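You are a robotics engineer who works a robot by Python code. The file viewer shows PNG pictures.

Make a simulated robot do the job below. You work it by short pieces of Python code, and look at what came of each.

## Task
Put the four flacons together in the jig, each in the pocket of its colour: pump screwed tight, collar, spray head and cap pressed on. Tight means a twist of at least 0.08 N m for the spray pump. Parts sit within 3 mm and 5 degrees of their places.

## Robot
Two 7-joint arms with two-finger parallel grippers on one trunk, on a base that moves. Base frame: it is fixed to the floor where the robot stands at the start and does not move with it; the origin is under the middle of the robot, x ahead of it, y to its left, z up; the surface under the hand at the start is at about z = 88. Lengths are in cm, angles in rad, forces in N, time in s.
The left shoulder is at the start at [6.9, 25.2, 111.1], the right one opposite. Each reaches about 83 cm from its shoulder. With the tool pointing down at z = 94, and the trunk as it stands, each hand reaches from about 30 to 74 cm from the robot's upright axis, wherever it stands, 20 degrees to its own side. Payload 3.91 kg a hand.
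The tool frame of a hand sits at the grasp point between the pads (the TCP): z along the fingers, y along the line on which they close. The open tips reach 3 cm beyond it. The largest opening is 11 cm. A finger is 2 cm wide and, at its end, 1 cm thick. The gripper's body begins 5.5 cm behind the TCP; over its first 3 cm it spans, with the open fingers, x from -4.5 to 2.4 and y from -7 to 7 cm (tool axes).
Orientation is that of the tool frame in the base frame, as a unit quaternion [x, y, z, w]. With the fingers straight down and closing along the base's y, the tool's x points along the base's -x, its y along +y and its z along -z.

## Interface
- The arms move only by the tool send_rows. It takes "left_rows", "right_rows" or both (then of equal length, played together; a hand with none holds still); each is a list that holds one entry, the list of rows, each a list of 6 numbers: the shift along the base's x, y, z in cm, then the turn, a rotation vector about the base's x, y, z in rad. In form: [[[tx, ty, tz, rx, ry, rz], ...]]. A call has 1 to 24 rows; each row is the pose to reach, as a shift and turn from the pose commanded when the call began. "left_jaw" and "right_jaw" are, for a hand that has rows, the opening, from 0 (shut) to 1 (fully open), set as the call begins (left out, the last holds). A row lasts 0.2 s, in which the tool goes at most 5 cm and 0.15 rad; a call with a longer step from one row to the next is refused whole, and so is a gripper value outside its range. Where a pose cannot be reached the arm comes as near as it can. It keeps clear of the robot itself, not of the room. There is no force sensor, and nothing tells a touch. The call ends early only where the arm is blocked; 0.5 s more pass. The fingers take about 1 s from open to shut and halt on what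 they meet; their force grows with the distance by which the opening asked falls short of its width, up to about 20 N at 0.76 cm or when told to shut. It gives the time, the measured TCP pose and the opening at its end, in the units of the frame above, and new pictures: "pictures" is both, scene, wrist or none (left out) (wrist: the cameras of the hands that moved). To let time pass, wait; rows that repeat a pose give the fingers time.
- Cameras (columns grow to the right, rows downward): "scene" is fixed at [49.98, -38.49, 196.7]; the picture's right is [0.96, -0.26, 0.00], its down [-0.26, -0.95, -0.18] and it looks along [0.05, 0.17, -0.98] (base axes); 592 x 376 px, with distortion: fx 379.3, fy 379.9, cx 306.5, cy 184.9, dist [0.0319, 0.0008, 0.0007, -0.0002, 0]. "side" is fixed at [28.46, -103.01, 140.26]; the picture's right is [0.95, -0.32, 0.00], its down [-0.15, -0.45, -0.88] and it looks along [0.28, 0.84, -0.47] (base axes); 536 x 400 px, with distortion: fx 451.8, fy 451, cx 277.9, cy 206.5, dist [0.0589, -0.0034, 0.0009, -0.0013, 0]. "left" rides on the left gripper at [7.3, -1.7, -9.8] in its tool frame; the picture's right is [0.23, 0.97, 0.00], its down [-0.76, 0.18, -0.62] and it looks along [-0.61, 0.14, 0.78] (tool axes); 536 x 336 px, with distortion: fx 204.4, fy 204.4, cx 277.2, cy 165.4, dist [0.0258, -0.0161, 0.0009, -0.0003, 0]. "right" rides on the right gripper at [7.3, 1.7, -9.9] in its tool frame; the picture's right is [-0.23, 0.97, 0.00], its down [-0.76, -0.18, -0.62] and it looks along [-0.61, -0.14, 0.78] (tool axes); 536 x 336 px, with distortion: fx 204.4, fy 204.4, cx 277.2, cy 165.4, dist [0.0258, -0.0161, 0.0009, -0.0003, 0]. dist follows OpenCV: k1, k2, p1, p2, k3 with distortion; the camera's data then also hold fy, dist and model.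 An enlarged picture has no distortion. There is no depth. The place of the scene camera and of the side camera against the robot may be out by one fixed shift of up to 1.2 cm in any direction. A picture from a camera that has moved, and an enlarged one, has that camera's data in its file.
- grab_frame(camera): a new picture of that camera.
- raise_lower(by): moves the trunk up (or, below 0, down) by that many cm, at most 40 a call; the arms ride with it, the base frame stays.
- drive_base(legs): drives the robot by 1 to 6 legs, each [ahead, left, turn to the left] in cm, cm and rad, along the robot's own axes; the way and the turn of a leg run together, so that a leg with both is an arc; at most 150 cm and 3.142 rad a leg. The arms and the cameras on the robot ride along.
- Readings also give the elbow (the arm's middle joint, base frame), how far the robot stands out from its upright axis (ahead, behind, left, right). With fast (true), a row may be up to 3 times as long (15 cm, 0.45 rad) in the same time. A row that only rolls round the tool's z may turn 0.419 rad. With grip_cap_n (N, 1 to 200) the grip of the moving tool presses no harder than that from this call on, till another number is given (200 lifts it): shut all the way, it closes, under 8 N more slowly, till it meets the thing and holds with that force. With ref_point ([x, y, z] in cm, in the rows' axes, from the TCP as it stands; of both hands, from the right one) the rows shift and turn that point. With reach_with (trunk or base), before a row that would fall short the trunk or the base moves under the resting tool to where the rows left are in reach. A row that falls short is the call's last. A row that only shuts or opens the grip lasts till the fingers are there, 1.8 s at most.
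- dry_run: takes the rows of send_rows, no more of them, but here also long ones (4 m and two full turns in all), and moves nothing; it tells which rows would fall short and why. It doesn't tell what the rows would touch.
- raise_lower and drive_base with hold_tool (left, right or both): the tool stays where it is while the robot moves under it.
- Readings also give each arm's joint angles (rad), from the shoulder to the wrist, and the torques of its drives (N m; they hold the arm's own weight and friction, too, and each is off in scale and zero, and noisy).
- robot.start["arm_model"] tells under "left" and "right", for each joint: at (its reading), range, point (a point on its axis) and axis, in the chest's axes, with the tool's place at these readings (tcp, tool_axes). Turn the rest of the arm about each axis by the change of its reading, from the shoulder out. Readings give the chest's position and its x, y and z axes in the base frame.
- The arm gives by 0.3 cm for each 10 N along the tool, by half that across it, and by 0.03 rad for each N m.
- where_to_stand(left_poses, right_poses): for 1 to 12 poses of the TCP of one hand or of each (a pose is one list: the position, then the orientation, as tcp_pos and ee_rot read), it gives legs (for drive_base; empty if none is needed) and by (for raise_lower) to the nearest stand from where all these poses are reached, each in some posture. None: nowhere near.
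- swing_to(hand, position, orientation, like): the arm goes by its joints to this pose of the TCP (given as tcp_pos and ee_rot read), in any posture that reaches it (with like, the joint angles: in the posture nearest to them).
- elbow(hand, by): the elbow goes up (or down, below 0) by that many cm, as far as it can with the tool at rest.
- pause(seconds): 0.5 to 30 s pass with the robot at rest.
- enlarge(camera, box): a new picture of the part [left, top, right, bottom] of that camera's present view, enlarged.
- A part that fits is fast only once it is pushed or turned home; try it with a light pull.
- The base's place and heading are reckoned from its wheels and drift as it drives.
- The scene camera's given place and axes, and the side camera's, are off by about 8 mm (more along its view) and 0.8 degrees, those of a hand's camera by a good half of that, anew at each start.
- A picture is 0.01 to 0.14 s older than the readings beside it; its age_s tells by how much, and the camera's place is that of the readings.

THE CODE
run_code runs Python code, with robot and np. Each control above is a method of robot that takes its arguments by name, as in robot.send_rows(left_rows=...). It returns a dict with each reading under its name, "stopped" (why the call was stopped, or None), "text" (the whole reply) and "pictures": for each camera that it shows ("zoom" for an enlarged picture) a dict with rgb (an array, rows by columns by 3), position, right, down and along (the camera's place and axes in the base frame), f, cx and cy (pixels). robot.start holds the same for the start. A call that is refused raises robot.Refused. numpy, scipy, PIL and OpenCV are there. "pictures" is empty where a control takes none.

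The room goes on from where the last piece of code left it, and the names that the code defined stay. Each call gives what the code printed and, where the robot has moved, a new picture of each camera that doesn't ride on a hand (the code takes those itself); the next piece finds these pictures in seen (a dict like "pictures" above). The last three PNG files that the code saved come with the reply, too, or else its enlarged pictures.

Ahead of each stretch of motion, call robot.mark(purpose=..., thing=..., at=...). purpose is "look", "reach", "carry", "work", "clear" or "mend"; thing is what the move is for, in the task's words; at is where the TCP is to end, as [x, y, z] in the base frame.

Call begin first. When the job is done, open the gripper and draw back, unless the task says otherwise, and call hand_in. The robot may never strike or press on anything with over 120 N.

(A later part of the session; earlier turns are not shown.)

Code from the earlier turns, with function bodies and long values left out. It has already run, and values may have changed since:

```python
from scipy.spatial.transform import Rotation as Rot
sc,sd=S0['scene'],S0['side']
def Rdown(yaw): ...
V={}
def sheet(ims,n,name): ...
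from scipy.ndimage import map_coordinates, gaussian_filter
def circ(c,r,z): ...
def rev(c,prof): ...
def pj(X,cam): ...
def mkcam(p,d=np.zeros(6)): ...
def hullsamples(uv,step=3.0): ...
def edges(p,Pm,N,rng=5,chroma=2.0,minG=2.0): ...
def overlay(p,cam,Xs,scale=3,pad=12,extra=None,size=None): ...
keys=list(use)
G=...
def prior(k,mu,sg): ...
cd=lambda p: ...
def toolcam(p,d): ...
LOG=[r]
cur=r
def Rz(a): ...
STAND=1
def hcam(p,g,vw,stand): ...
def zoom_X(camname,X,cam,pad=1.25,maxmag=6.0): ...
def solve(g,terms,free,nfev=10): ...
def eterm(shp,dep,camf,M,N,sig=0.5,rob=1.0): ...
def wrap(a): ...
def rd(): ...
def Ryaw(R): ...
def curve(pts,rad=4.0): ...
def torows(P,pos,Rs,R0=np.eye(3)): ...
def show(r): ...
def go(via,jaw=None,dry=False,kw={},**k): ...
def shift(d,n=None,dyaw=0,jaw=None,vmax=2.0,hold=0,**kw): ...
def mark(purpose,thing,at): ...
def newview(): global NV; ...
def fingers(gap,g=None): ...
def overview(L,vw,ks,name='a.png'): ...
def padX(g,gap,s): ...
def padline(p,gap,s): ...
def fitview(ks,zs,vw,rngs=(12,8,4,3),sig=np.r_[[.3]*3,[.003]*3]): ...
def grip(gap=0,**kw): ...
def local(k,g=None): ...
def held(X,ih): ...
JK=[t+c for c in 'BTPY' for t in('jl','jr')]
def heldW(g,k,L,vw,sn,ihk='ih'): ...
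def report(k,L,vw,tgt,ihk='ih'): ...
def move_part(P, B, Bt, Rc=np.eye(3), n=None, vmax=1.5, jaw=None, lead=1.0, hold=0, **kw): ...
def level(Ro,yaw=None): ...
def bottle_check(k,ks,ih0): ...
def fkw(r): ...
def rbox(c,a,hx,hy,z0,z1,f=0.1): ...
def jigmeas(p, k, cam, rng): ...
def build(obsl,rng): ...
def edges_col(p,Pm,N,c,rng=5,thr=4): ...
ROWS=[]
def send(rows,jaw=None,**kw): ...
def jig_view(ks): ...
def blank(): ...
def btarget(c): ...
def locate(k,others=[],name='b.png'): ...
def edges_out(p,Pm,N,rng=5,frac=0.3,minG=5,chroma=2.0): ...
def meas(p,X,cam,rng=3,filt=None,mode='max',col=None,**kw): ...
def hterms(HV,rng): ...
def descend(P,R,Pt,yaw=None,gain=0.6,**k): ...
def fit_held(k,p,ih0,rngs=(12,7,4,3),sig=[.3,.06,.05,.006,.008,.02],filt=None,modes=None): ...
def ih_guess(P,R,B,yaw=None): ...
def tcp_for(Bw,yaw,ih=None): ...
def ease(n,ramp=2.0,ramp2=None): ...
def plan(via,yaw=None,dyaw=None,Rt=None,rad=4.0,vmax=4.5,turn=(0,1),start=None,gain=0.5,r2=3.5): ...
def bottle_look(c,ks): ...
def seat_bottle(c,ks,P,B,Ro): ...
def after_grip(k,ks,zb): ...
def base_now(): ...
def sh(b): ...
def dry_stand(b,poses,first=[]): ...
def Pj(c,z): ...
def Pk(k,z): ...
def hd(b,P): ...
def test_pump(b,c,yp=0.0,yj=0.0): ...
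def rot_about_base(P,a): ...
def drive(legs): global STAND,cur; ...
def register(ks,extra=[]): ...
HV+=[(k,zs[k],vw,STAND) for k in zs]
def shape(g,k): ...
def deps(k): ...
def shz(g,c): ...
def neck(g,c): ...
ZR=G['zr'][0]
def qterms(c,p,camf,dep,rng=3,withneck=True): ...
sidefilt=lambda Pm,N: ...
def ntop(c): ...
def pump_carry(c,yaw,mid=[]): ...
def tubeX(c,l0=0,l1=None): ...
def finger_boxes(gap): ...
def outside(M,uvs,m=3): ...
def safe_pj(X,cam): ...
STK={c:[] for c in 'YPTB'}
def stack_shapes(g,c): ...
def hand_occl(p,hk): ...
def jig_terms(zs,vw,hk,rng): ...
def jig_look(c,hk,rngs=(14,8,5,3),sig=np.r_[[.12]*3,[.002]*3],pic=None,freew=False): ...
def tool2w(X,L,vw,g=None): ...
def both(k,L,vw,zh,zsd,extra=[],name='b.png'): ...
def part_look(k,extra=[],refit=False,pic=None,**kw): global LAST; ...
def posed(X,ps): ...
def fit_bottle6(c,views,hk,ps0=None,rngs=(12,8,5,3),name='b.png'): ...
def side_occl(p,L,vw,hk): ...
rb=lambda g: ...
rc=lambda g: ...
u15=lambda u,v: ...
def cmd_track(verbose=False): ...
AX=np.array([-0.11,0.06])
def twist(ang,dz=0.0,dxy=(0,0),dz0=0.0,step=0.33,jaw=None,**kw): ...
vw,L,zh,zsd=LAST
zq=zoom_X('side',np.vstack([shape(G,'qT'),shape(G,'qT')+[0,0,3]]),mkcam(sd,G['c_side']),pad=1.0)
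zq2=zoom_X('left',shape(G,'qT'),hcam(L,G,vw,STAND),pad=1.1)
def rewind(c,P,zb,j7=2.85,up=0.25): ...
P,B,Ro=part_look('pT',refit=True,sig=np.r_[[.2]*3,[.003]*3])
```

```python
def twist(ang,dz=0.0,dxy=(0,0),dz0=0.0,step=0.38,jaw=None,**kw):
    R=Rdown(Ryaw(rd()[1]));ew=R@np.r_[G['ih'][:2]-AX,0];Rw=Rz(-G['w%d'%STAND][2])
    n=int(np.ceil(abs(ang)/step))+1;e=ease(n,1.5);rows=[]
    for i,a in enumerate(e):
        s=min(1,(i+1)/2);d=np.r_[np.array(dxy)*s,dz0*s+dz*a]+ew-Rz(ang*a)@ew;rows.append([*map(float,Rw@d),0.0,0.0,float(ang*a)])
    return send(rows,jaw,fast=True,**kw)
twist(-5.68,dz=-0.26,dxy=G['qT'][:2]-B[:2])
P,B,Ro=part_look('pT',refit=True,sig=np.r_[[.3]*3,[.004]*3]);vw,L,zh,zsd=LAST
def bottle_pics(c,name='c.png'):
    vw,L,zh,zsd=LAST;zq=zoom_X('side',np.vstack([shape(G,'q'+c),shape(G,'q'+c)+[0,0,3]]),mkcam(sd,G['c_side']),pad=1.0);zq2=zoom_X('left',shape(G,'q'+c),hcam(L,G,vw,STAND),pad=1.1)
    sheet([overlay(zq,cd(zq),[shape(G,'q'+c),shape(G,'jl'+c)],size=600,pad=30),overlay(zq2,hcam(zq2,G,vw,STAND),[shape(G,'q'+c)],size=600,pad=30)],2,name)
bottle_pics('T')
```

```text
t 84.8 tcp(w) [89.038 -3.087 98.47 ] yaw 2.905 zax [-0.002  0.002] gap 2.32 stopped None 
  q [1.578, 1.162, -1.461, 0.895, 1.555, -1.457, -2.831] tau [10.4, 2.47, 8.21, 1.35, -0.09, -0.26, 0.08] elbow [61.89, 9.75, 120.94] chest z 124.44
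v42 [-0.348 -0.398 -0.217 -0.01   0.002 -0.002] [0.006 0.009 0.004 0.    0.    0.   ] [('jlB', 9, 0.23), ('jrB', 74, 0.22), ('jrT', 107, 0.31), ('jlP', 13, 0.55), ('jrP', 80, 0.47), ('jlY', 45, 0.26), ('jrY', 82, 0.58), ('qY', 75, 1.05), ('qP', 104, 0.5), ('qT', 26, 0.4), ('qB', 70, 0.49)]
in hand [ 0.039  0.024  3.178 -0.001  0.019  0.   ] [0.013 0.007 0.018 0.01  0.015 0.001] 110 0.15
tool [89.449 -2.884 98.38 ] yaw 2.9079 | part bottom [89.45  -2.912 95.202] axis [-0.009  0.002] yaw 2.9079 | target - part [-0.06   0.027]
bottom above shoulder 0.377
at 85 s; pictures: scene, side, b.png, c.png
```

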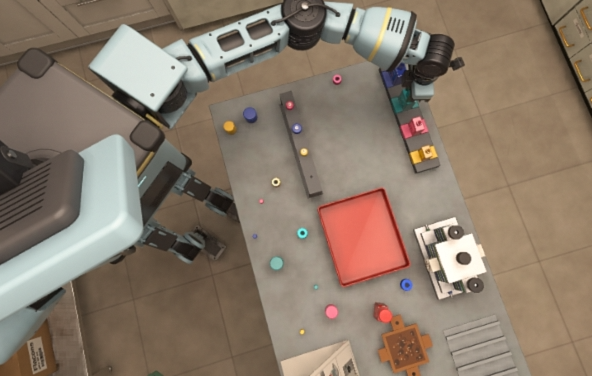

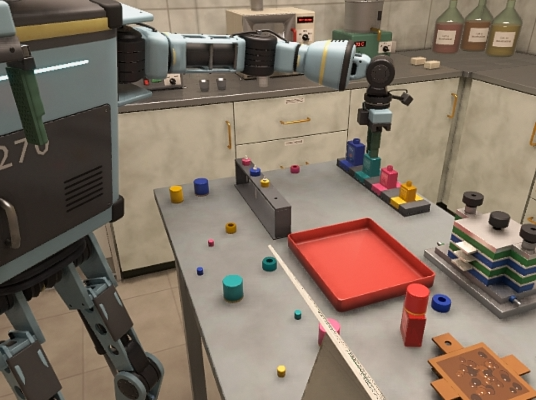

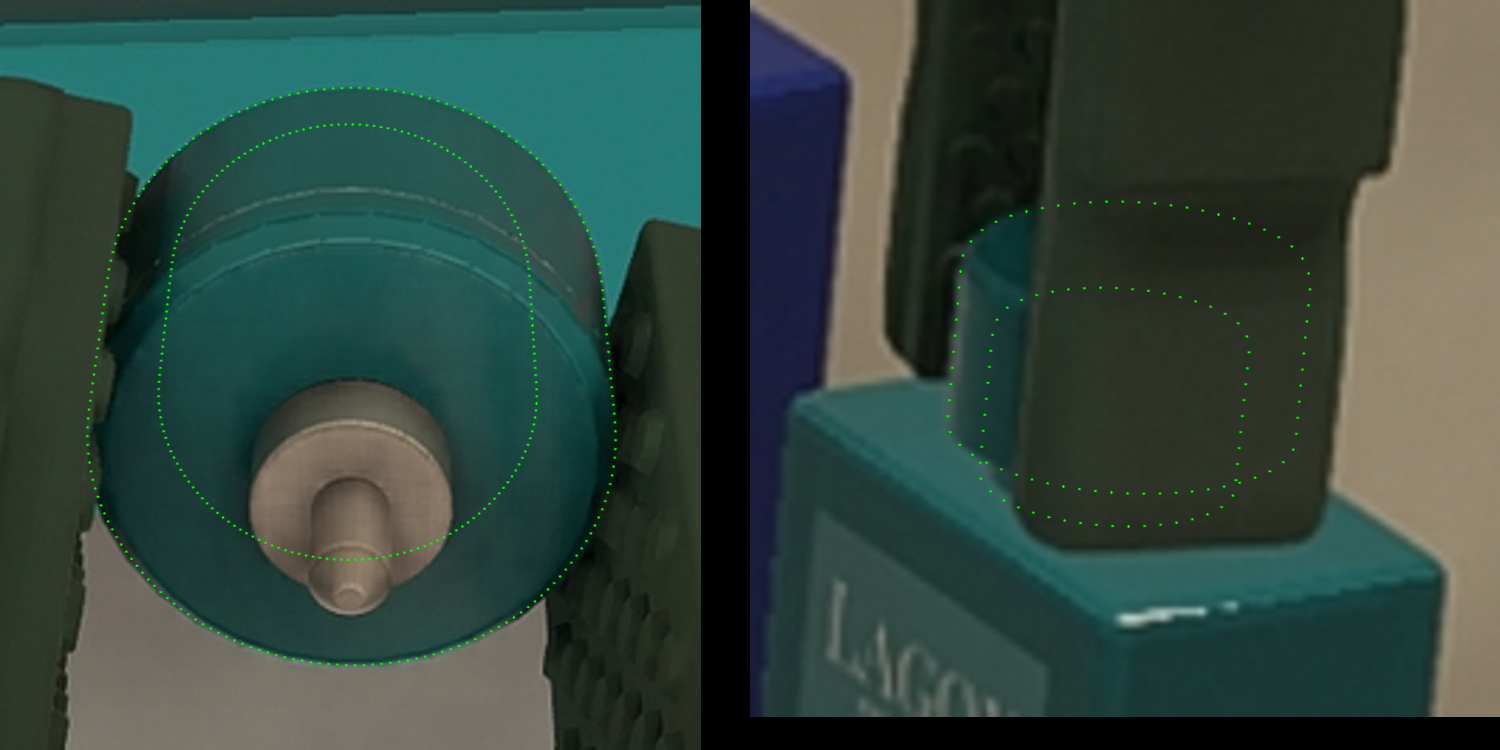

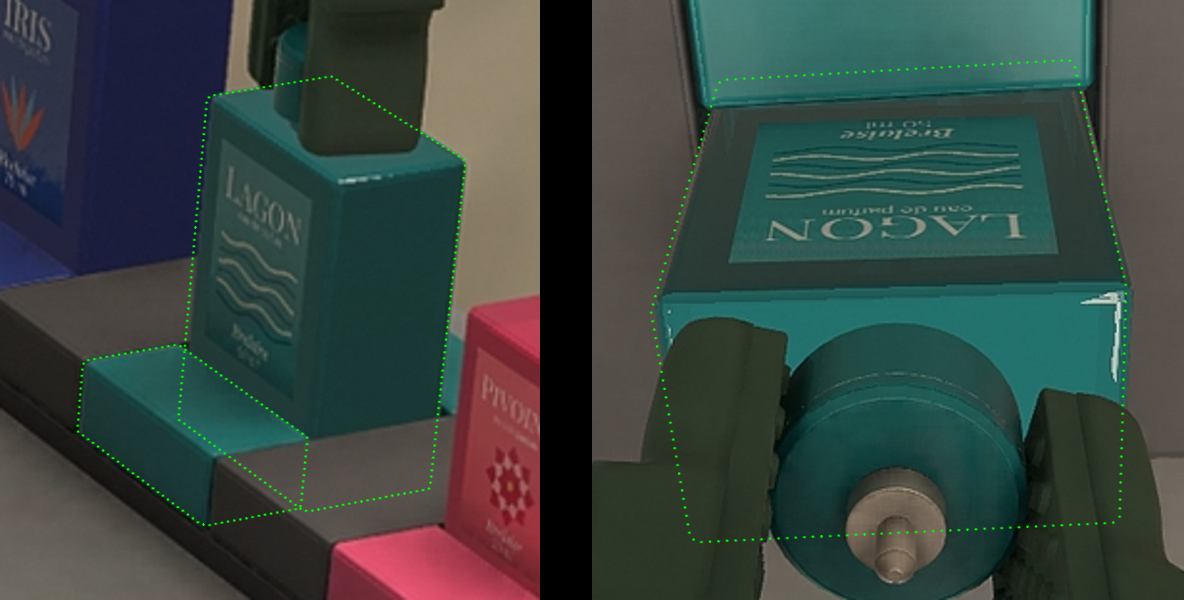

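```python
rewind('T',P,B[2],up=0.25)
grip(0,grip_cap_n=10)
P,B,Ro=part_look('pT',refit=True,sig=np.r_[[.3]*3,[.004]*3])
twist(-5.68,dz=-0.26,dxy=G['qT'][:2]-B[:2])
P,B,Ro=part_look('pT',refit=True,sig=np.r_[[.3]*3,[.004]*3]);bottle_pics('T')
```

```text
t 85.3 tcp(w) [89.038 -3.097 98.48 ] yaw 2.905 zax [-0.002  0.002] gap 3.73 stopped None 
  q [1.578, 1.161, -1.459, 0.895, 1.553, -1.459, -2.831] tau [9.83, 2.62, 7.9, 1.11, -0.09, -0.02, 0.11] elbow [61.89, 9.75, 120.94] chest z 124.44
t 88.7 tcp(w) [89.276 -2.994 98.46 ] yaw 2.306 zax [-0.003 -0.001] gap 3.73 stopped None 
  q [1.56, 1.168, -1.417, 0.897, 1.538, -1.471, 2.847] tau [9.65, 2.79, 7.81, 2.04, -0.01, 0.07, 0.05] elbow [62.15, 9.56, 120.74] chest z 124.35
t 89.9 tcp(w) [89.277 -3.024 98.46 ] yaw 2.306 zax [-0.003 -0.001] gap 2.4 stopped None 
  q [1.56, 1.166, -1.417, 0.897, 1.538, -1.471, 2.848] tau [10.17, 3.94, 8.25, 1.16, -0.09, -0.01, 0.04] elbow [62.15, 9.56, 120.74] chest z 124.35
v43 [-0.428 -0.198 -0.063 -0.005  0.003  0.001] [0.018 0.019 0.008 0.001 0.001 0.   ] [('jrB', 64, 0.08), ('jlT', 5, 0.24), ('jrT', 65, 0.09), ('jlP', 40, 0.06), ('jrP', 20, 0.1), ('qP', 96, 0.64), ('qT', 25, 0.89), ('qB', 21, 0.21)]
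in hand [-0.379 -0.114  3.599 -0.    -0.016  0.   ] [0.017 0.007 0.032 0.009 0.019 0.001] 32 0.8
tool [89.455 -2.798 98.445] yaw 2.3064 | part bottom [89.253 -2.437 94.849] axis [ 0.019 -0.013] yaw 2.3064 | target - part [ 0.137 -0.448]
bottom above shoulder 0.023
t 93.5 tcp(w) [89.392 -3.382 98.27 ] yaw 2.907 zax [0.001 0.01 ] gap 2.4 stopped None 
  q [1.578, 1.143, -1.459, 0.867, 1.546, -1.457, -2.838] tau [10.85, 1.72, 7.8, 1.89, 0.32, 0.28, -0.05] elbow [62.01, 8.89, 121.01] chest z 124.45
v44 [-0.264 -0.422 -0.216 -0.009  0.003  0.   ] [0.006 0.011 0.005 0.001 0.    0.   ] [('jlB', 9, 0.23), ('jrB', 74, 0.28), ('jrT', 107, 0.23), ('jlP', 12, 0.11), ('jrP', 80, 0.62), ('jlY', 43, 0.16), ('jrY', 82, 0.48), ('qY', 57, 1.21), ('qP', 102, 0.78), ('qT', 15, 1.05), ('qB', 109, 1.09)]
in hand [-0.081 -0.24   3.174  0.008 -0.014 -0.   ] [0.014 0.007 0.023 0.01  0.017 0.001] 42 0.81
tool [89.743 -3.092 98.162] yaw 2.9093 | part bottom [89.699 -2.812 94.99 ] axis [ 0.022 -0.004] yaw 2.9093 | target - part [-0.309 -0.073]
bottom above shoulder 0.164
at 93 s; pictures: scene, side, b.png, c.png
```

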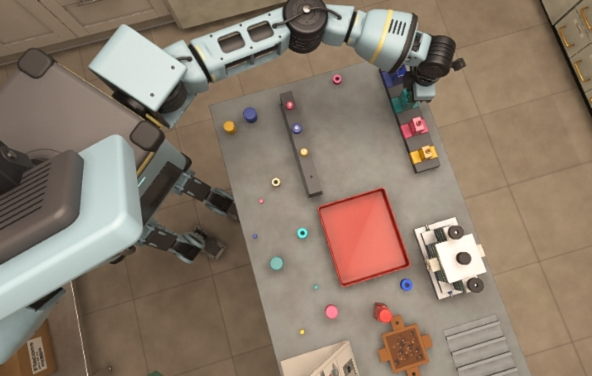

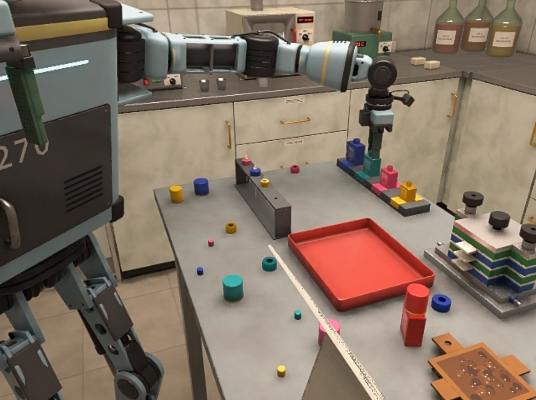

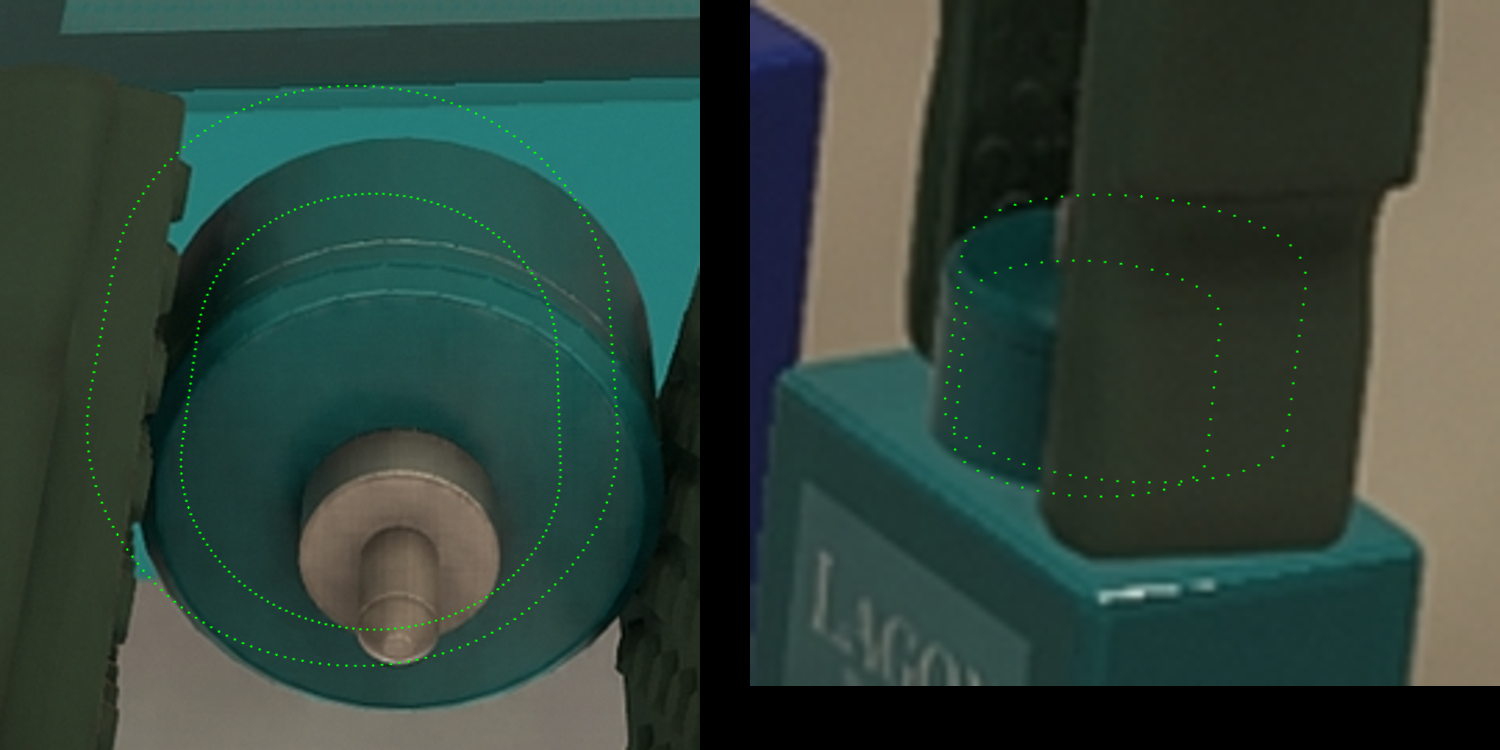

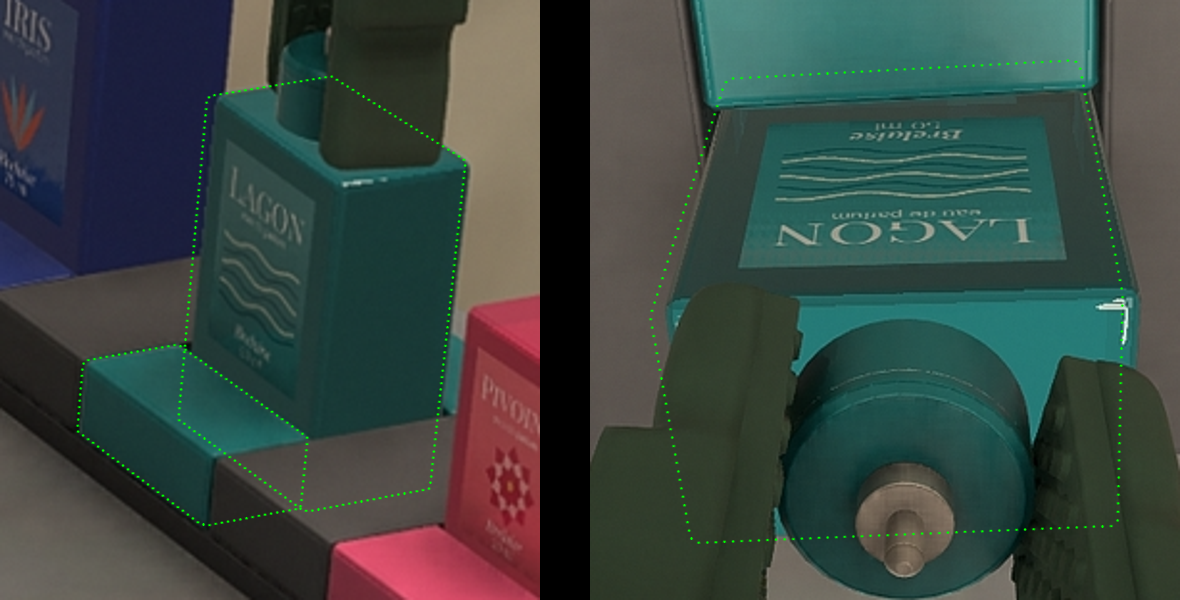

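```python
def gradimg(p):
    if 'GX' not in p:
        F=gaussian_filter(p['rgb'].astype(np.float32),(1.2,1.2,0));Y=F.mean(-1,keepdims=True);F2=np.concatenate([Y,(F-Y)*1.2],-1)
        p['GX']=np.gradient(F2,axis=1);p['GY']=np.gradient(F2,axis=0)
    return p['GX'],p['GY']
def coarse(p,Pm,N,R_=40,cap=5.0,sig=None):
    GX,GY=gradimg(p);H,W=GX.shape[:2];sx=np.arange(-R_,R_+1);S=np.zeros((len(sx),len(sx)),np.float32)
    for (u,v),(nx,ny) in zip(np.round(Pm).astype(int),N):
        x0,x1,y0,y1=max(u-R_,0),min(u+R_+1,W),max(v-R_,0),min(v+R_+1,H)
        if x1<=x0 or y1<=y0: continue
        gx,gy=GX[y0:y1,x0:x1],GY[y0:y1,x0:x1];a=np.sqrt(((gx*nx+gy*ny)**2).sum(-1));b=np.sqrt(((-gx*ny+gy*nx)**2).sum(-1))
        S[y0-v+R_:y1-v+R_,x0-u+R_:x1-u+R_]+=np.minimum(np.maximum(a-2*b,0),cap)
    S=gaussian_filter(S,0.8)*np.exp(-0.5*(sx[None]**2+sx[:,None]**2)/(sig or 2*R_)**2);j,i=np.unravel_index(S.argmax(),S.shape);return np.array([sx[i],sx[j]],float),S.max()/len(Pm)
G['boss']=np.array([0.42,0.3]);G['stem']=np.array([0.16,0.98,0.14])
def bossX(g,c): r,hh=g['boss'];z=g['dp'+c][1];return rev((0,0),[(r,z),(r,z+hh-.02),(r-.02,z+hh)])
def stemX(g,c): r,hh,k=g['stem'];z=g['dp'+c][1];return rev((0,0),[(r,z+g['boss'][1]),(r,z+hh-k),(0.05,z+hh)])
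vs=[('Y',o[1],hcam(o[1],G,o[2],o[3])) for o in HV if o[0]=='pY']+[('T',o[1],hcam(o[1],G,o[2],o[3])) for o in HV if o[0]=='pT' and o[2]!='v0']+[(c,V['p'+c]['side'],cd(V['p'+c]['side'])) for c in 'YTBP']
for rng in (6,4,3):
    T=[];ims=[]
    for c,p,cam in vs:
        o=Pk('p'+c,ZR);fb=lambda g,c=c,o=o:bossX(g,c)+o;fs=lambda g,c=c,o=o:stemX(g,c)+o
        M,N=meas(p,fb(G),cam,min(rng,4));ok=outside(M,[pj(fs(G),cam)]);T.append(eterm(fb,['boss'],lambda g,cam=cam:cam,M[ok],N[ok]))
        M2,N2=meas(p,fs(G),cam,min(rng,4));ok2=outside(M2,[pj(fb(G),cam)],1)
        if ok2.sum()>2: T.append(eterm(fs,['stem','boss'],lambda g,cam=cam:cam,M2[ok2],N2[ok2]))
    s,sv=solve(G,T+[prior('stem',[.16,.98,.14],np.array([.03,.2,.04]))],['boss','stem'])
print(G['boss'],G['stem'])
sheet([overlay(p,cam,[X+Pk('p'+c,ZR) for X in (bossX(G,c),stemX(G,c))],size=300,pad=10) for c,p,cam in vs],4,'a.png')
def feats(k,g):
    c=k[-1];X=[local(k,g)]
    if k[0]=='p': X+=[bossX(g,c),stemX(g,c)]
    if k[:3]=='col': X+=[circ((0,0),g['hole'][0],g['d'+k][1]),circ((0,0),g['d'+k][0]-g['hole'][1],g['d'+k][1])]
    return X
def featmeas(k,i,p,cam,Xs,rng,oc,shift=None):
    Pm,N=hullsamples(pj(Xs[i],cam));ok=np.ones(len(Pm),bool)
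    if oc: ok&=outside(Pm,oc,4)
    if k[0]=='p':
        if i==0: ok&=outside(Pm,[pj(Xs[1],cam),pj(Xs[2],cam)],3)
        if i==1: ok&=outside(Pm,[pj(Xs[2],cam)],3)
        if i==2: ok&=outside(Pm,[pj(Xs[1],cam)],1)
    Pm,N=Pm[ok],N[ok]
    if rng is None or len(Pm)==0: return Pm,N
    M,ok=edges(p,Pm if shift is None else Pm+shift,N,rng,minG=1.2);return M[ok],N[ok]
def fit_held(k,p,ih0,sig=[.3,.03,.2,.006,.01,.001],R_=40,**kw):
    G['ih']=np.array(ih0,float);mu=np.array(ih0,float);mu[1]=0.025;mu[3]=0;G['ih'][1]=0.025;cam=toolcam(p,G['c_left']);Xl=feats(k,G);oc=[safe_pj(X,cam) for X in finger_boxes(cur['left_finger_gap'])[:4]]
    Xs=[held(X,G['ih']) for X in Xl];A=[featmeas(k,i,p,cam,Xs,None,oc) for i in range(len(Xs))]
    sh_,sc_=coarse(p,np.vstack([a[0] for a in A]),np.vstack([a[1] for a in A]),R_)
    for it,rng in enumerate((4,4,3,2.5)):
        Xs=[held(X,G['ih']) for X in Xl];T=[];MM=[]
        for i in range(len(Xs)):
            M,N=featmeas(k,i,p,cam,Xs,rng,oc,sh_ if it==0 else None);MM.append(M)
            if len(M): T.append(eterm(lambda g,X=Xl[i]:held(X,g['ih']),['ih'],lambda g:cam,M,N,rob=30 if it==0 else 1))
        s,sv=solve(G,T+[prior('ih',mu,np.array(sig))],['ih'],6)
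    res=np.concatenate([t(G)/t.rob for t,_ in T]);global FITOK;FITOK=np.median(abs(res))<0.55 and abs(G['ih'][1])<0.1
    print('in hand',G['ih'],sv['ih'][:3],'shift',sh_,round(float(sc_),1),len(res),round(float(np.median(abs(res))),2),'ok' if FITOK else 'BAD')
    return overlay(p,cam,[held(X,G['ih']) for X in Xl],size=600,pad=25,extra=np.vstack(MM))
vw,L,zh,zsd=LAST
fit_held('pT',zh,[-0.2,0.025,3.2,0,0,0]).save('b.png');B,Ro=report('pT',L,vw,G['qT'][:2]);print(B[2]-shz(G,'T'));both('pT',L,vw,zh,zsd,name='c.png')
```

```text
[0.444 0.437] [0.176 1.123 0.163]
in hand [-0.279  0.02   3.182 -0.004  0.012  0.   ] [0.009 0.004 0.016] shift [-2.  7.] 4.7 191 0.21 ok
tool [89.743 -3.092 98.162] yaw 2.9093 | part bottom [89.446 -3.019 94.982] axis [-0.006 -0.01 ] yaw 2.9091 | target - part [-0.056  0.134]
0.15669177402310197
at 93 s; pictures: a.png, b.png, c.png
```

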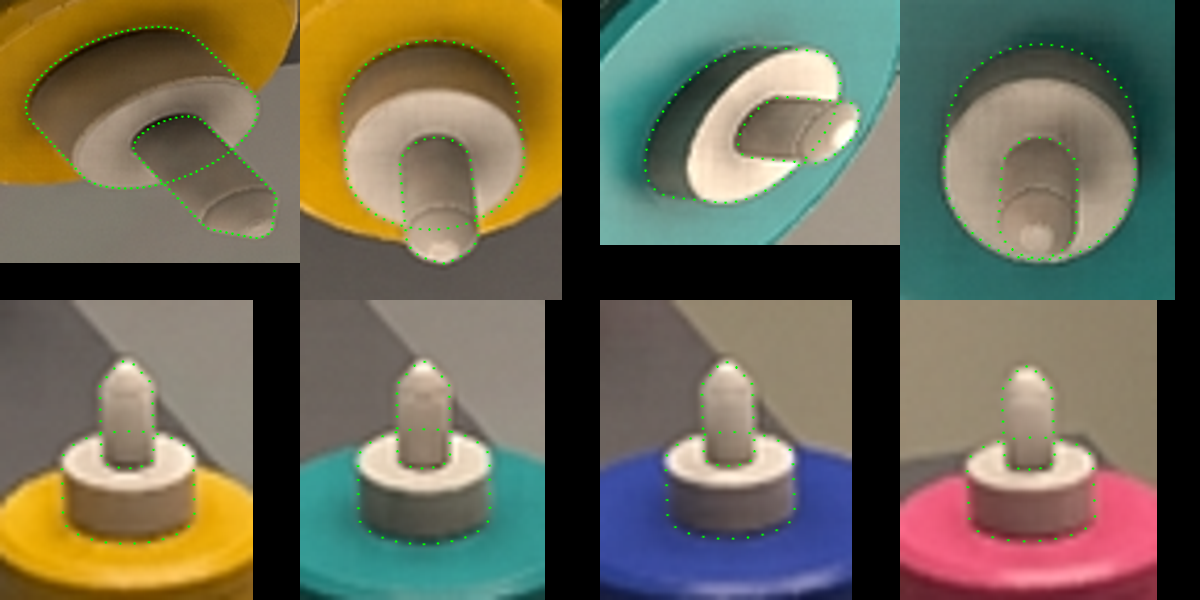

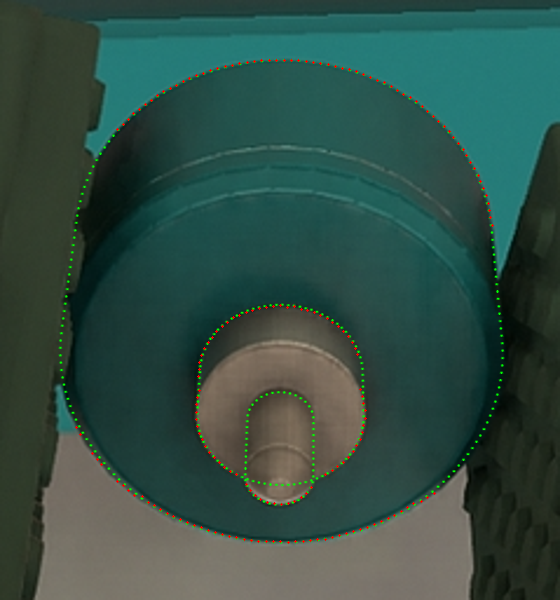

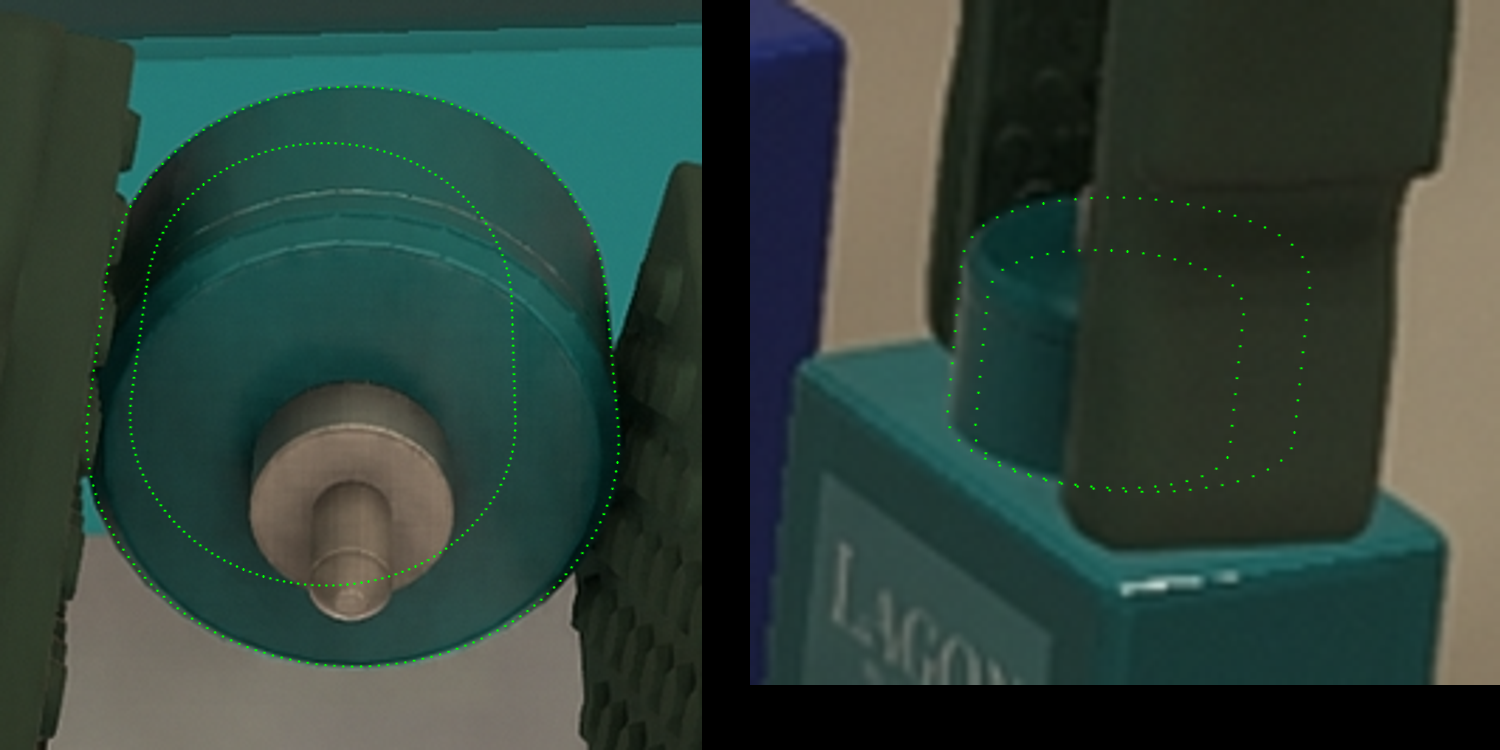

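```python
ZSD_prev=zsd
rewind('T',P,B[2]-0.02,j7=-0.5,up=0.25)
grip(0,grip_cap_n=10)
P,B,Ro=part_look('pT',refit=True,sig=np.r_[[.3]*3,[.004]*3]);assert FITOK and np.linalg.norm(G['qT'][:2]-B[:2])<0.3
twist(-2.33,dz=-0.03,dxy=G['qT'][:2]-B[:2])
P,B,Ro=part_look('pT',refit=True,sig=np.r_[[.3]*3,[.004]*3]);bottle_pics('T')
```

```text
t 94.0 tcp(w) [89.515 -3.53  98.11 ] yaw 2.903 zax [-0.002  0.002] gap 3.71 stopped None 
  q [1.574, 1.138, -1.456, 0.857, 1.553, -1.456, -2.847] tau [9.35, 2.9, 7.83, 1.41, 0.07, 0.1, 0.08] elbow [62.41, 8.66, 120.72] chest z 124.45
t 95.9 tcp(w) [89.241 -3.284 98.31 ] yaw -1.032 zax [-0.002  0.001] gap 3.71 stopped None 
  q [1.564, 1.152, -1.442, 0.878, 1.548, -1.457, -0.492] tau [9.41, 4.03, 7.71, 1.8, -0.06, -0.05, 0.03] elbow [62.24, 9.06, 120.8] chest z 124.48
t 96.8 tcp(w) [89.279 -3.184 98.17 ] yaw -1.036 zax [0. 0.] gap 2.35 stopped None 
  q [1.562, 1.152, -1.44, 0.878, 1.548, -1.457, -0.499] tau [10.3, 3.01, 7.96, 0.91, -0.09, -0.06, 0.11] elbow [61.99, 9.4, 120.61] chest z 124.49
v45 [ 0.341 -0.286 -0.246  0.001  0.001  0.001] [0.018 0.017 0.01  0.001 0.001 0.   ] [('jlT', 62, 0.29), ('jrT', 11, 0.16), ('jlP', 66, 0.08), ('jrP', 13, 0.05), ('qP', 17, 0.12), ('qT', 40, 1.11), ('qB', 70, 0.14)]
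in hand [-0.068  0.02   3.118  0.003 -0.012 -0.   ] [0.009 0.005 0.018] shift [0. 2.] 4.2 174 0.31 ok
tool [89.32  -2.858 98.194] yaw -1.0369 | part bottom [89.372 -2.902 95.076] axis [-0.009  0.008] yaw -1.0369 | target - part [0.019 0.017]
bottom above shoulder 0.25
t 98.8 tcp(w) [89.247 -3.064 98.28 ] yaw 2.919 zax [-0.002  0.002] gap 2.41 stopped None 
  q [1.538, 1.154, -1.389, 0.883, 1.524, -1.471, -2.826] tau [9.94, 2.76, 7.48, 1.45, -0.07, -0.18, -0.02] elbow [61.83, 9.53, 120.35] chest z 124.44
v46 [-0.243 -0.419 -0.232 -0.01   0.001 -0.   ] [0.006 0.011 0.005 0.001 0.    0.   ] [('jlB', 9, 0.32), ('jrB', 74, 0.23), ('jrT', 112, 0.28), ('jlP', 13, 0.24), ('jrP', 80, 0.55), ('jlY', 44, 0.29), ('jrY', 82, 0.54), ('qY', 75, 1.01), ('qP', 103, 0.63), ('qT', 23, 0.2), ('qB', 95, 1.14)]
in hand [-0.065  0.029  3.239 -0.001  0.017  0.   ] [0.009 0.004 0.016] shift [ 0. -3.] 4.8 190 0.18 ok
tool [89.543 -2.902 98.182] yaw 2.9204 | part bottom [89.44  -2.917 94.943] axis [-0.007  0.003] yaw 2.9204 | target - part [-0.05   0.032]
bottom above shoulder 0.118
at 99 s; pictures: scene, side, b.png, c.png
```

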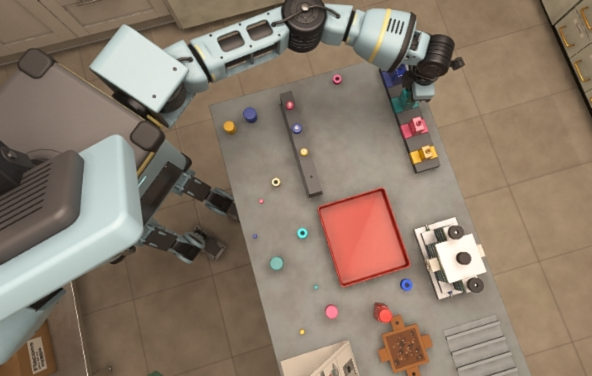

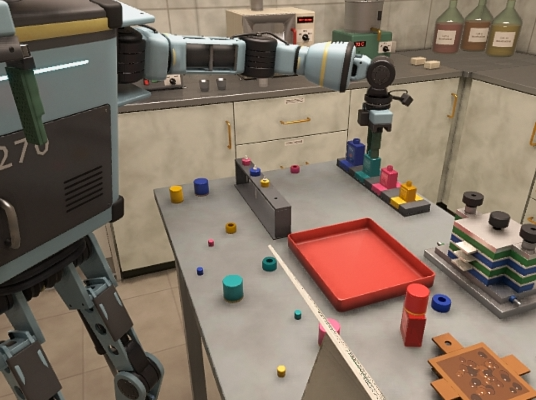

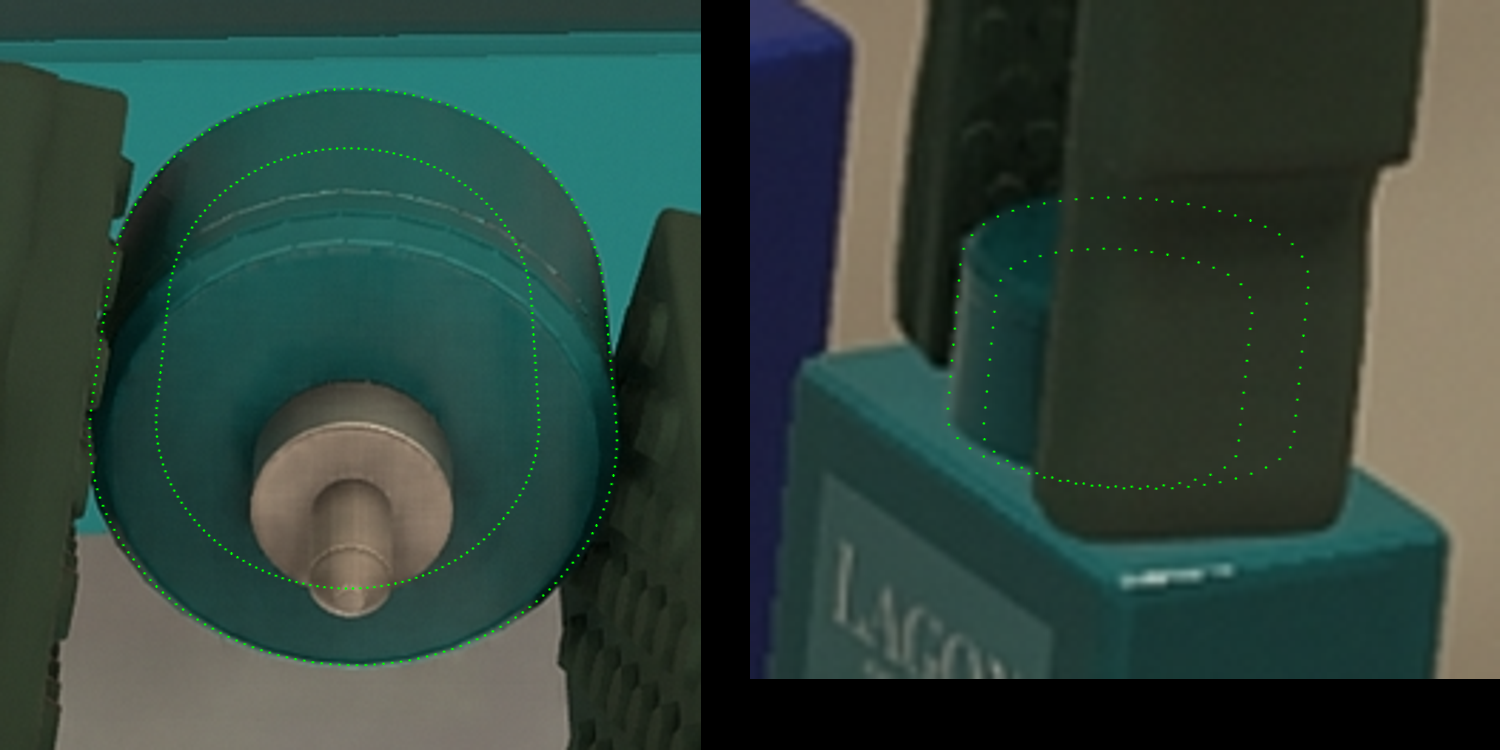

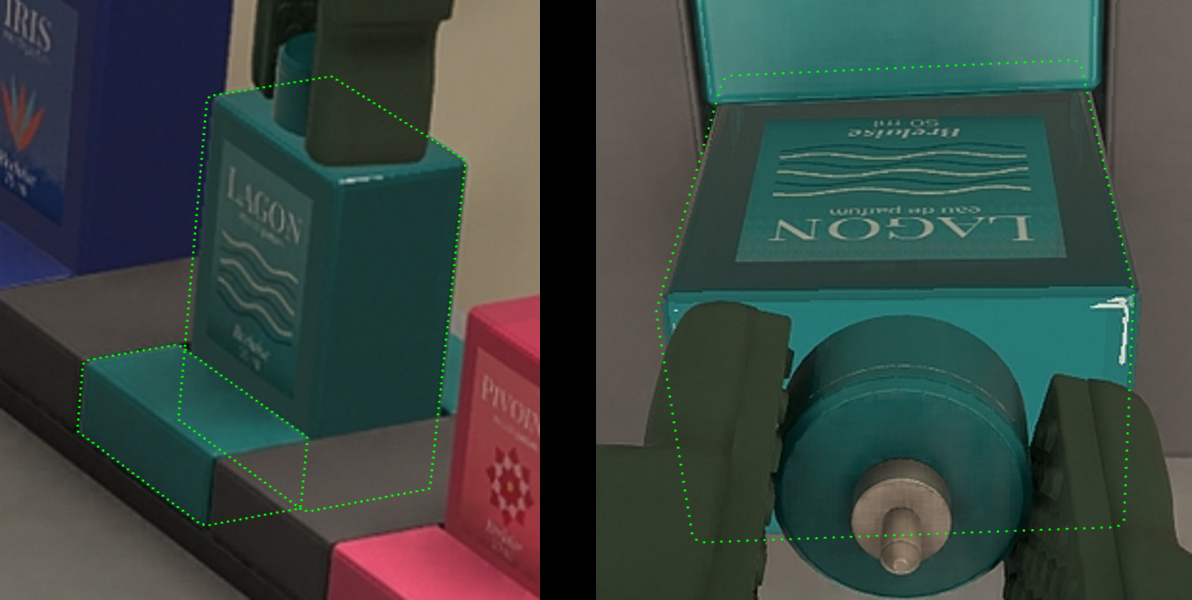

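```python
t7=np.array([r_['left_joint torques'][6] for r_ in LOG]);print('free j7',t7[:-4].mean(),t7[:-4].std())
grip(0,grip_cap_n=14)
send([[0,0,0,0,0,-0.14]])
P,B,Ro=part_look('pT',refit=True,sig=np.r_[[.3]*3,[.004]*3]);bottle_pics('T')
```

```text
free j7 0.06387755102040817 0.05086261312998638
t 99.0 tcp(w) [89.247 -3.064 98.28 ] yaw 2.919 zax [-0.002  0.002] gap 2.38 stopped None 
  q [1.538, 1.154, -1.389, 0.883, 1.524, -1.471, -2.826] tau [9.74, 2.58, 6.66, 1.7, -0.04, -0.01, 0.04] elbow [61.83, 9.53, 120.35] chest z 124.44
t 99.6 tcp(w) [89.257 -3.064 98.23 ] yaw 2.783 zax [0. 0.] gap 2.43 stopped None 
  q [1.569, 1.155, -1.454, 0.883, 1.555, -1.452, -2.964] tau [9.05, 3.06, 7.34, 1.56, -0.03, -0.14, -0.01] elbow [62.26, 9.56, 120.94] chest z 124.48
v47 [-0.345 -0.321 -0.086 -0.007  0.003 -0.002] [0.006 0.011 0.005 0.001 0.    0.   ] [('jlB', 10, 0.16), ('jrB', 74, 0.19), ('jrT', 109, 0.25), ('jlP', 10, 0.21), ('jrP', 79, 0.53), ('jlY', 45, 0.13), ('jrY', 81, 0.73), ('qY', 75, 1.09), ('qP', 103, 0.51), ('qT', 31, 0.24), ('qB', 101, 0.9)]
in hand [-0.07   0.033  3.202 -0.001  0.017  0.   ] [0.009 0.004 0.016] shift [0. 2.] 4.8 191 0.19 ok
tool [89.544 -2.92  98.137] yaw 2.7835 | part bottom [89.438 -2.926 94.936] axis [-0.008  0.005] yaw 2.7835 | target - part [-0.047  0.041]
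bottom above shoulder 0.11
at 100 s; pictures: scene, side, b.png, c.png
```

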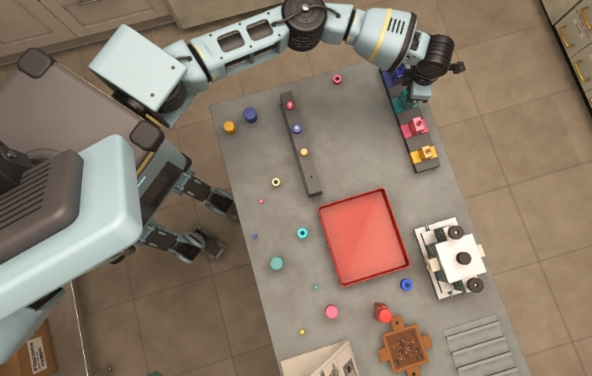

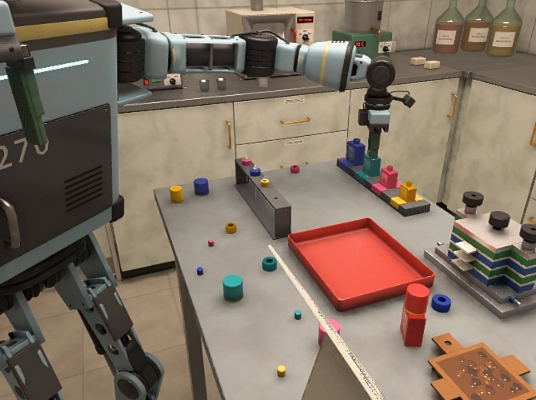

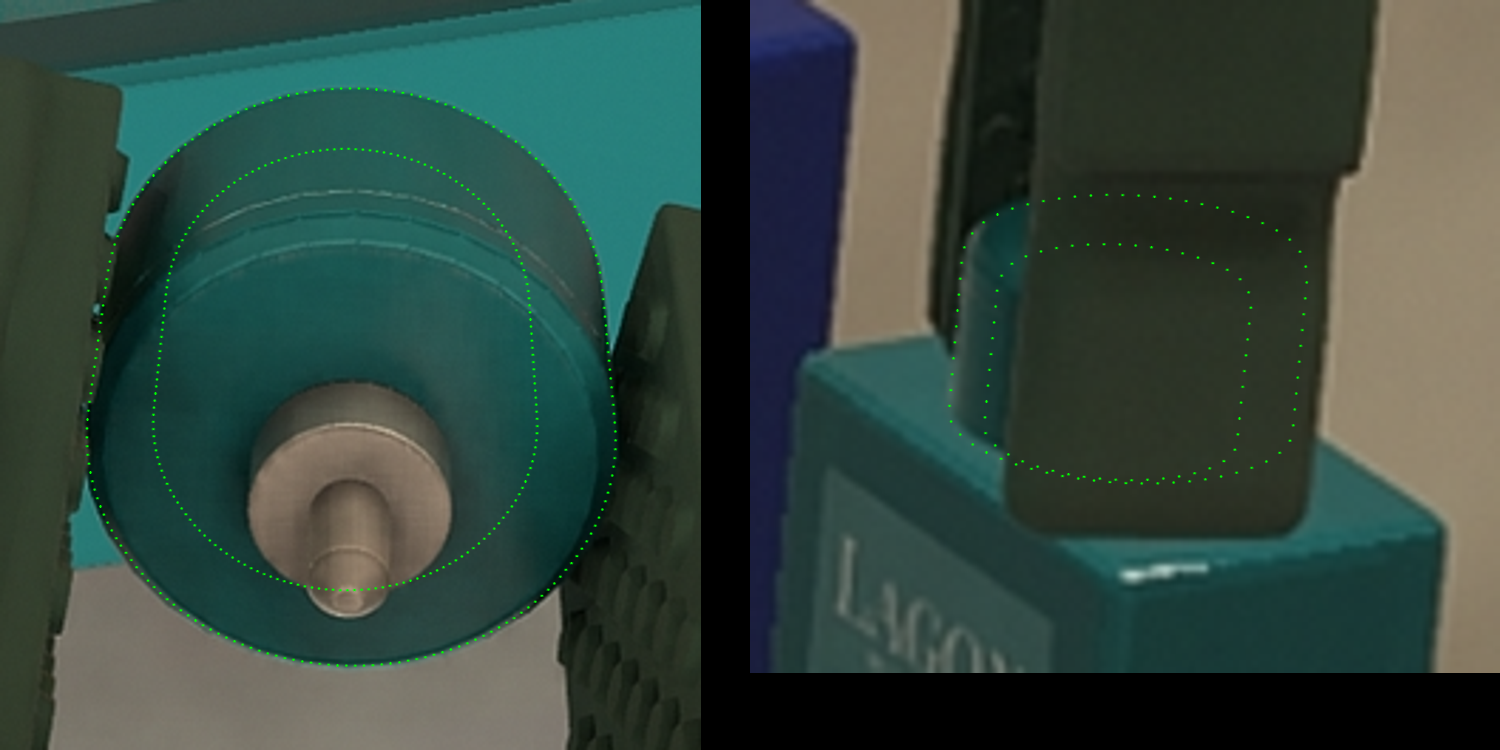

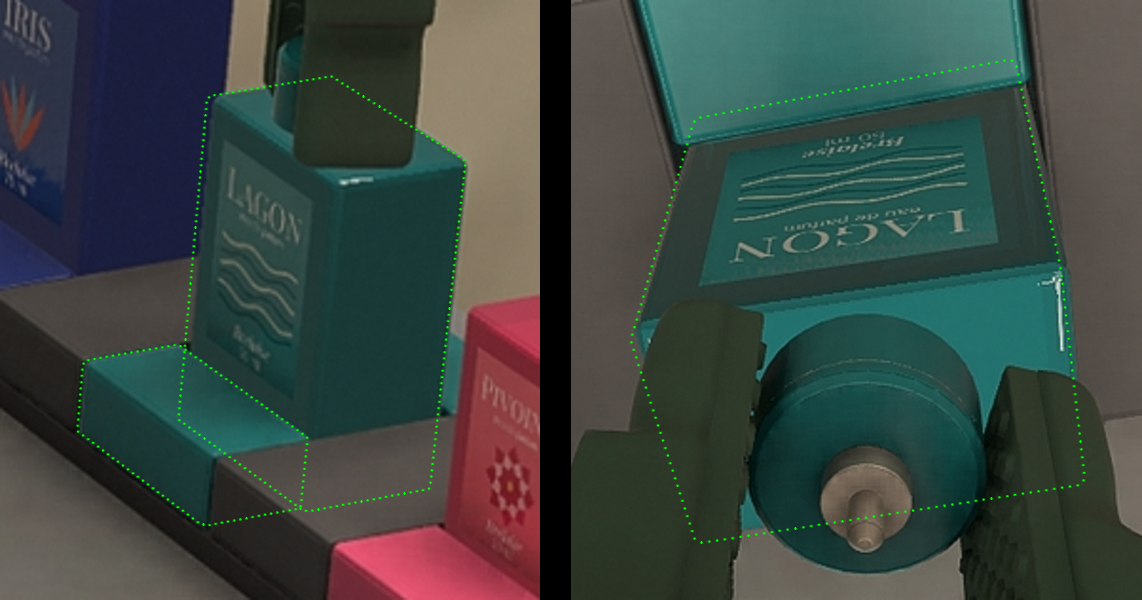

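```python
STK['T']=[('pT',0.12)]
def plan(via,yaw=None,dyaw=None,Rt=None,rad=4.0,vmax=4.5,turn=(0,1),start=None,r2=3.5,wmax=0.147):
    P,R=rd() if start is None else start
    C_,S=curve([P]+list(via),rad);y0=Ryaw(R)
    if dyaw is None: dyaw=0 if yaw is None else wrap(yaw-y0)
    if Rt is None:
        tz=cmd_track();zc=Rz(G['w%d'%STAND][2])@np.r_[tz,-1];tilt=np.cross(zc/np.linalg.norm(zc),[0,0,-1.])
    else: tilt=Rot.from_matrix((Rz(-dyaw)@Rt)@R.T).as_rotvec()
    for n in range(2,80):
        e=ease(n,2.0,r2);pos=np.c_[[np.interp(e*S[-1],S,C_[:,k]) for k in range(3)]].T
        u=np.clip((e-turn[0])/(turn[1]-turn[0]),0,1);du=np.diff(np.r_[0,u]).max()
        if np.linalg.norm(np.diff(np.vstack([P,pos]),axis=0),axis=1).max()<=vmax and du*np.hypot(dyaw,np.linalg.norm(tilt))<=wmax: break
    Rs=[Rz(dyaw*a)@Rot.from_rotvec(tilt*a).as_matrix() for a in u]
    return P,pos,Rs
def go(via,jaw=None,dry=False,kw={},**k):
    P,pos,Rs=plan(via,**k);n=len(pos);kw=dict(kw)
    if k.get('wmax',0)>0.15: kw['fast']=True
    sel=np.unique(np.round(np.linspace(0,n-1,min(n,24))).astype(int))
    rows=torows(P,pos[sel],[Rs[i] for i in sel]);t=robot.dry_run(left_rows=[rows])['text']
    if dry: print(n,'rows:',t);return
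    if n>24: raise RuntimeError('too many rows %d'%n)
    if 'every row is in reach' not in t: raise RuntimeError(t)
    return send(rows,jaw,**kw)
def az_at(P):
    S=sh(base_now());d=np.array(P[:2])-S;D=np.hypot(np.linalg.norm(d),0.5*(P[2]+19-124.2));return np.arctan2(d[1],d[0])-np.arccos((30.9**2+D*D-33.4**2)/(2*30.9*D))
def dyaw_for_j7(P,j7):
    P0_,_=rd();return (j7-cur['left_joint angles'][6])+az_at(P)-az_at(P0_)
mark('clear','teal pump',P+[0,0,5]);grip(4.6)
hov=Pk('pB',102.8);P_,_=rd();dy=dyaw_for_j7(hov,2.75);print(dy,Ryaw(rd()[1])+dy)
mark('reach','blue pump',Pk('pB',ZR+3.3))
go([P_+[0,0,6.5],hov+[0,0,2],hov],dyaw=dy,rad=[3,2],turn=(0.06,0.97),wmax=0.40)
vw,L=newview();overview(L,vw,keys+JK)
```

```text
t 100.1 tcp(w) [89.217 -3.075 98.24 ] yaw 2.781 zax [0. 0.] gap 4.64 stopped None 
  q [1.569, 1.157, -1.454, 0.885, 1.555, -1.452, -2.964] tau [9.32, 2.96, 6.66, 1.18, -0.09, -0.02, 0.02] elbow [62.26, 9.56, 120.94] chest z 124.48
4.714122973827576 7.49503172427759
Traceback (most recent call last):
  File "code74", line 32, in <module>
    go([P_+[0,0,6.5],hov+[0,0,2],hov],dyaw=dy,rad=[3,2],turn=(0.06,0.97),wmax=0.40)
    ~~^^^^^^^^^^^^^^^^^^^^^^^^^^^^^^^^^^^^^^^^^^^^^^^^^^^^^^^^^^^^^^^^^^^^^^^^^^^^^
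  File "code74", line 23, in go
    if 'every row is in reach' not in t: raise RuntimeError(t)
                                         ^^^^^^^^^^^^^^^^^^^^^
RuntimeError: left hand would fall short: row 10, 11, 12, 13, 14, 15, 16 (row 10: joint 7 at its end (1 is at the shoulder); short by 1.1 cm and 2.269 rad; another posture of the arm reaches the last pose; with reach_with the robot looks for a place from which the rows are in reach)
at 100 s; pictures: scene, side
```

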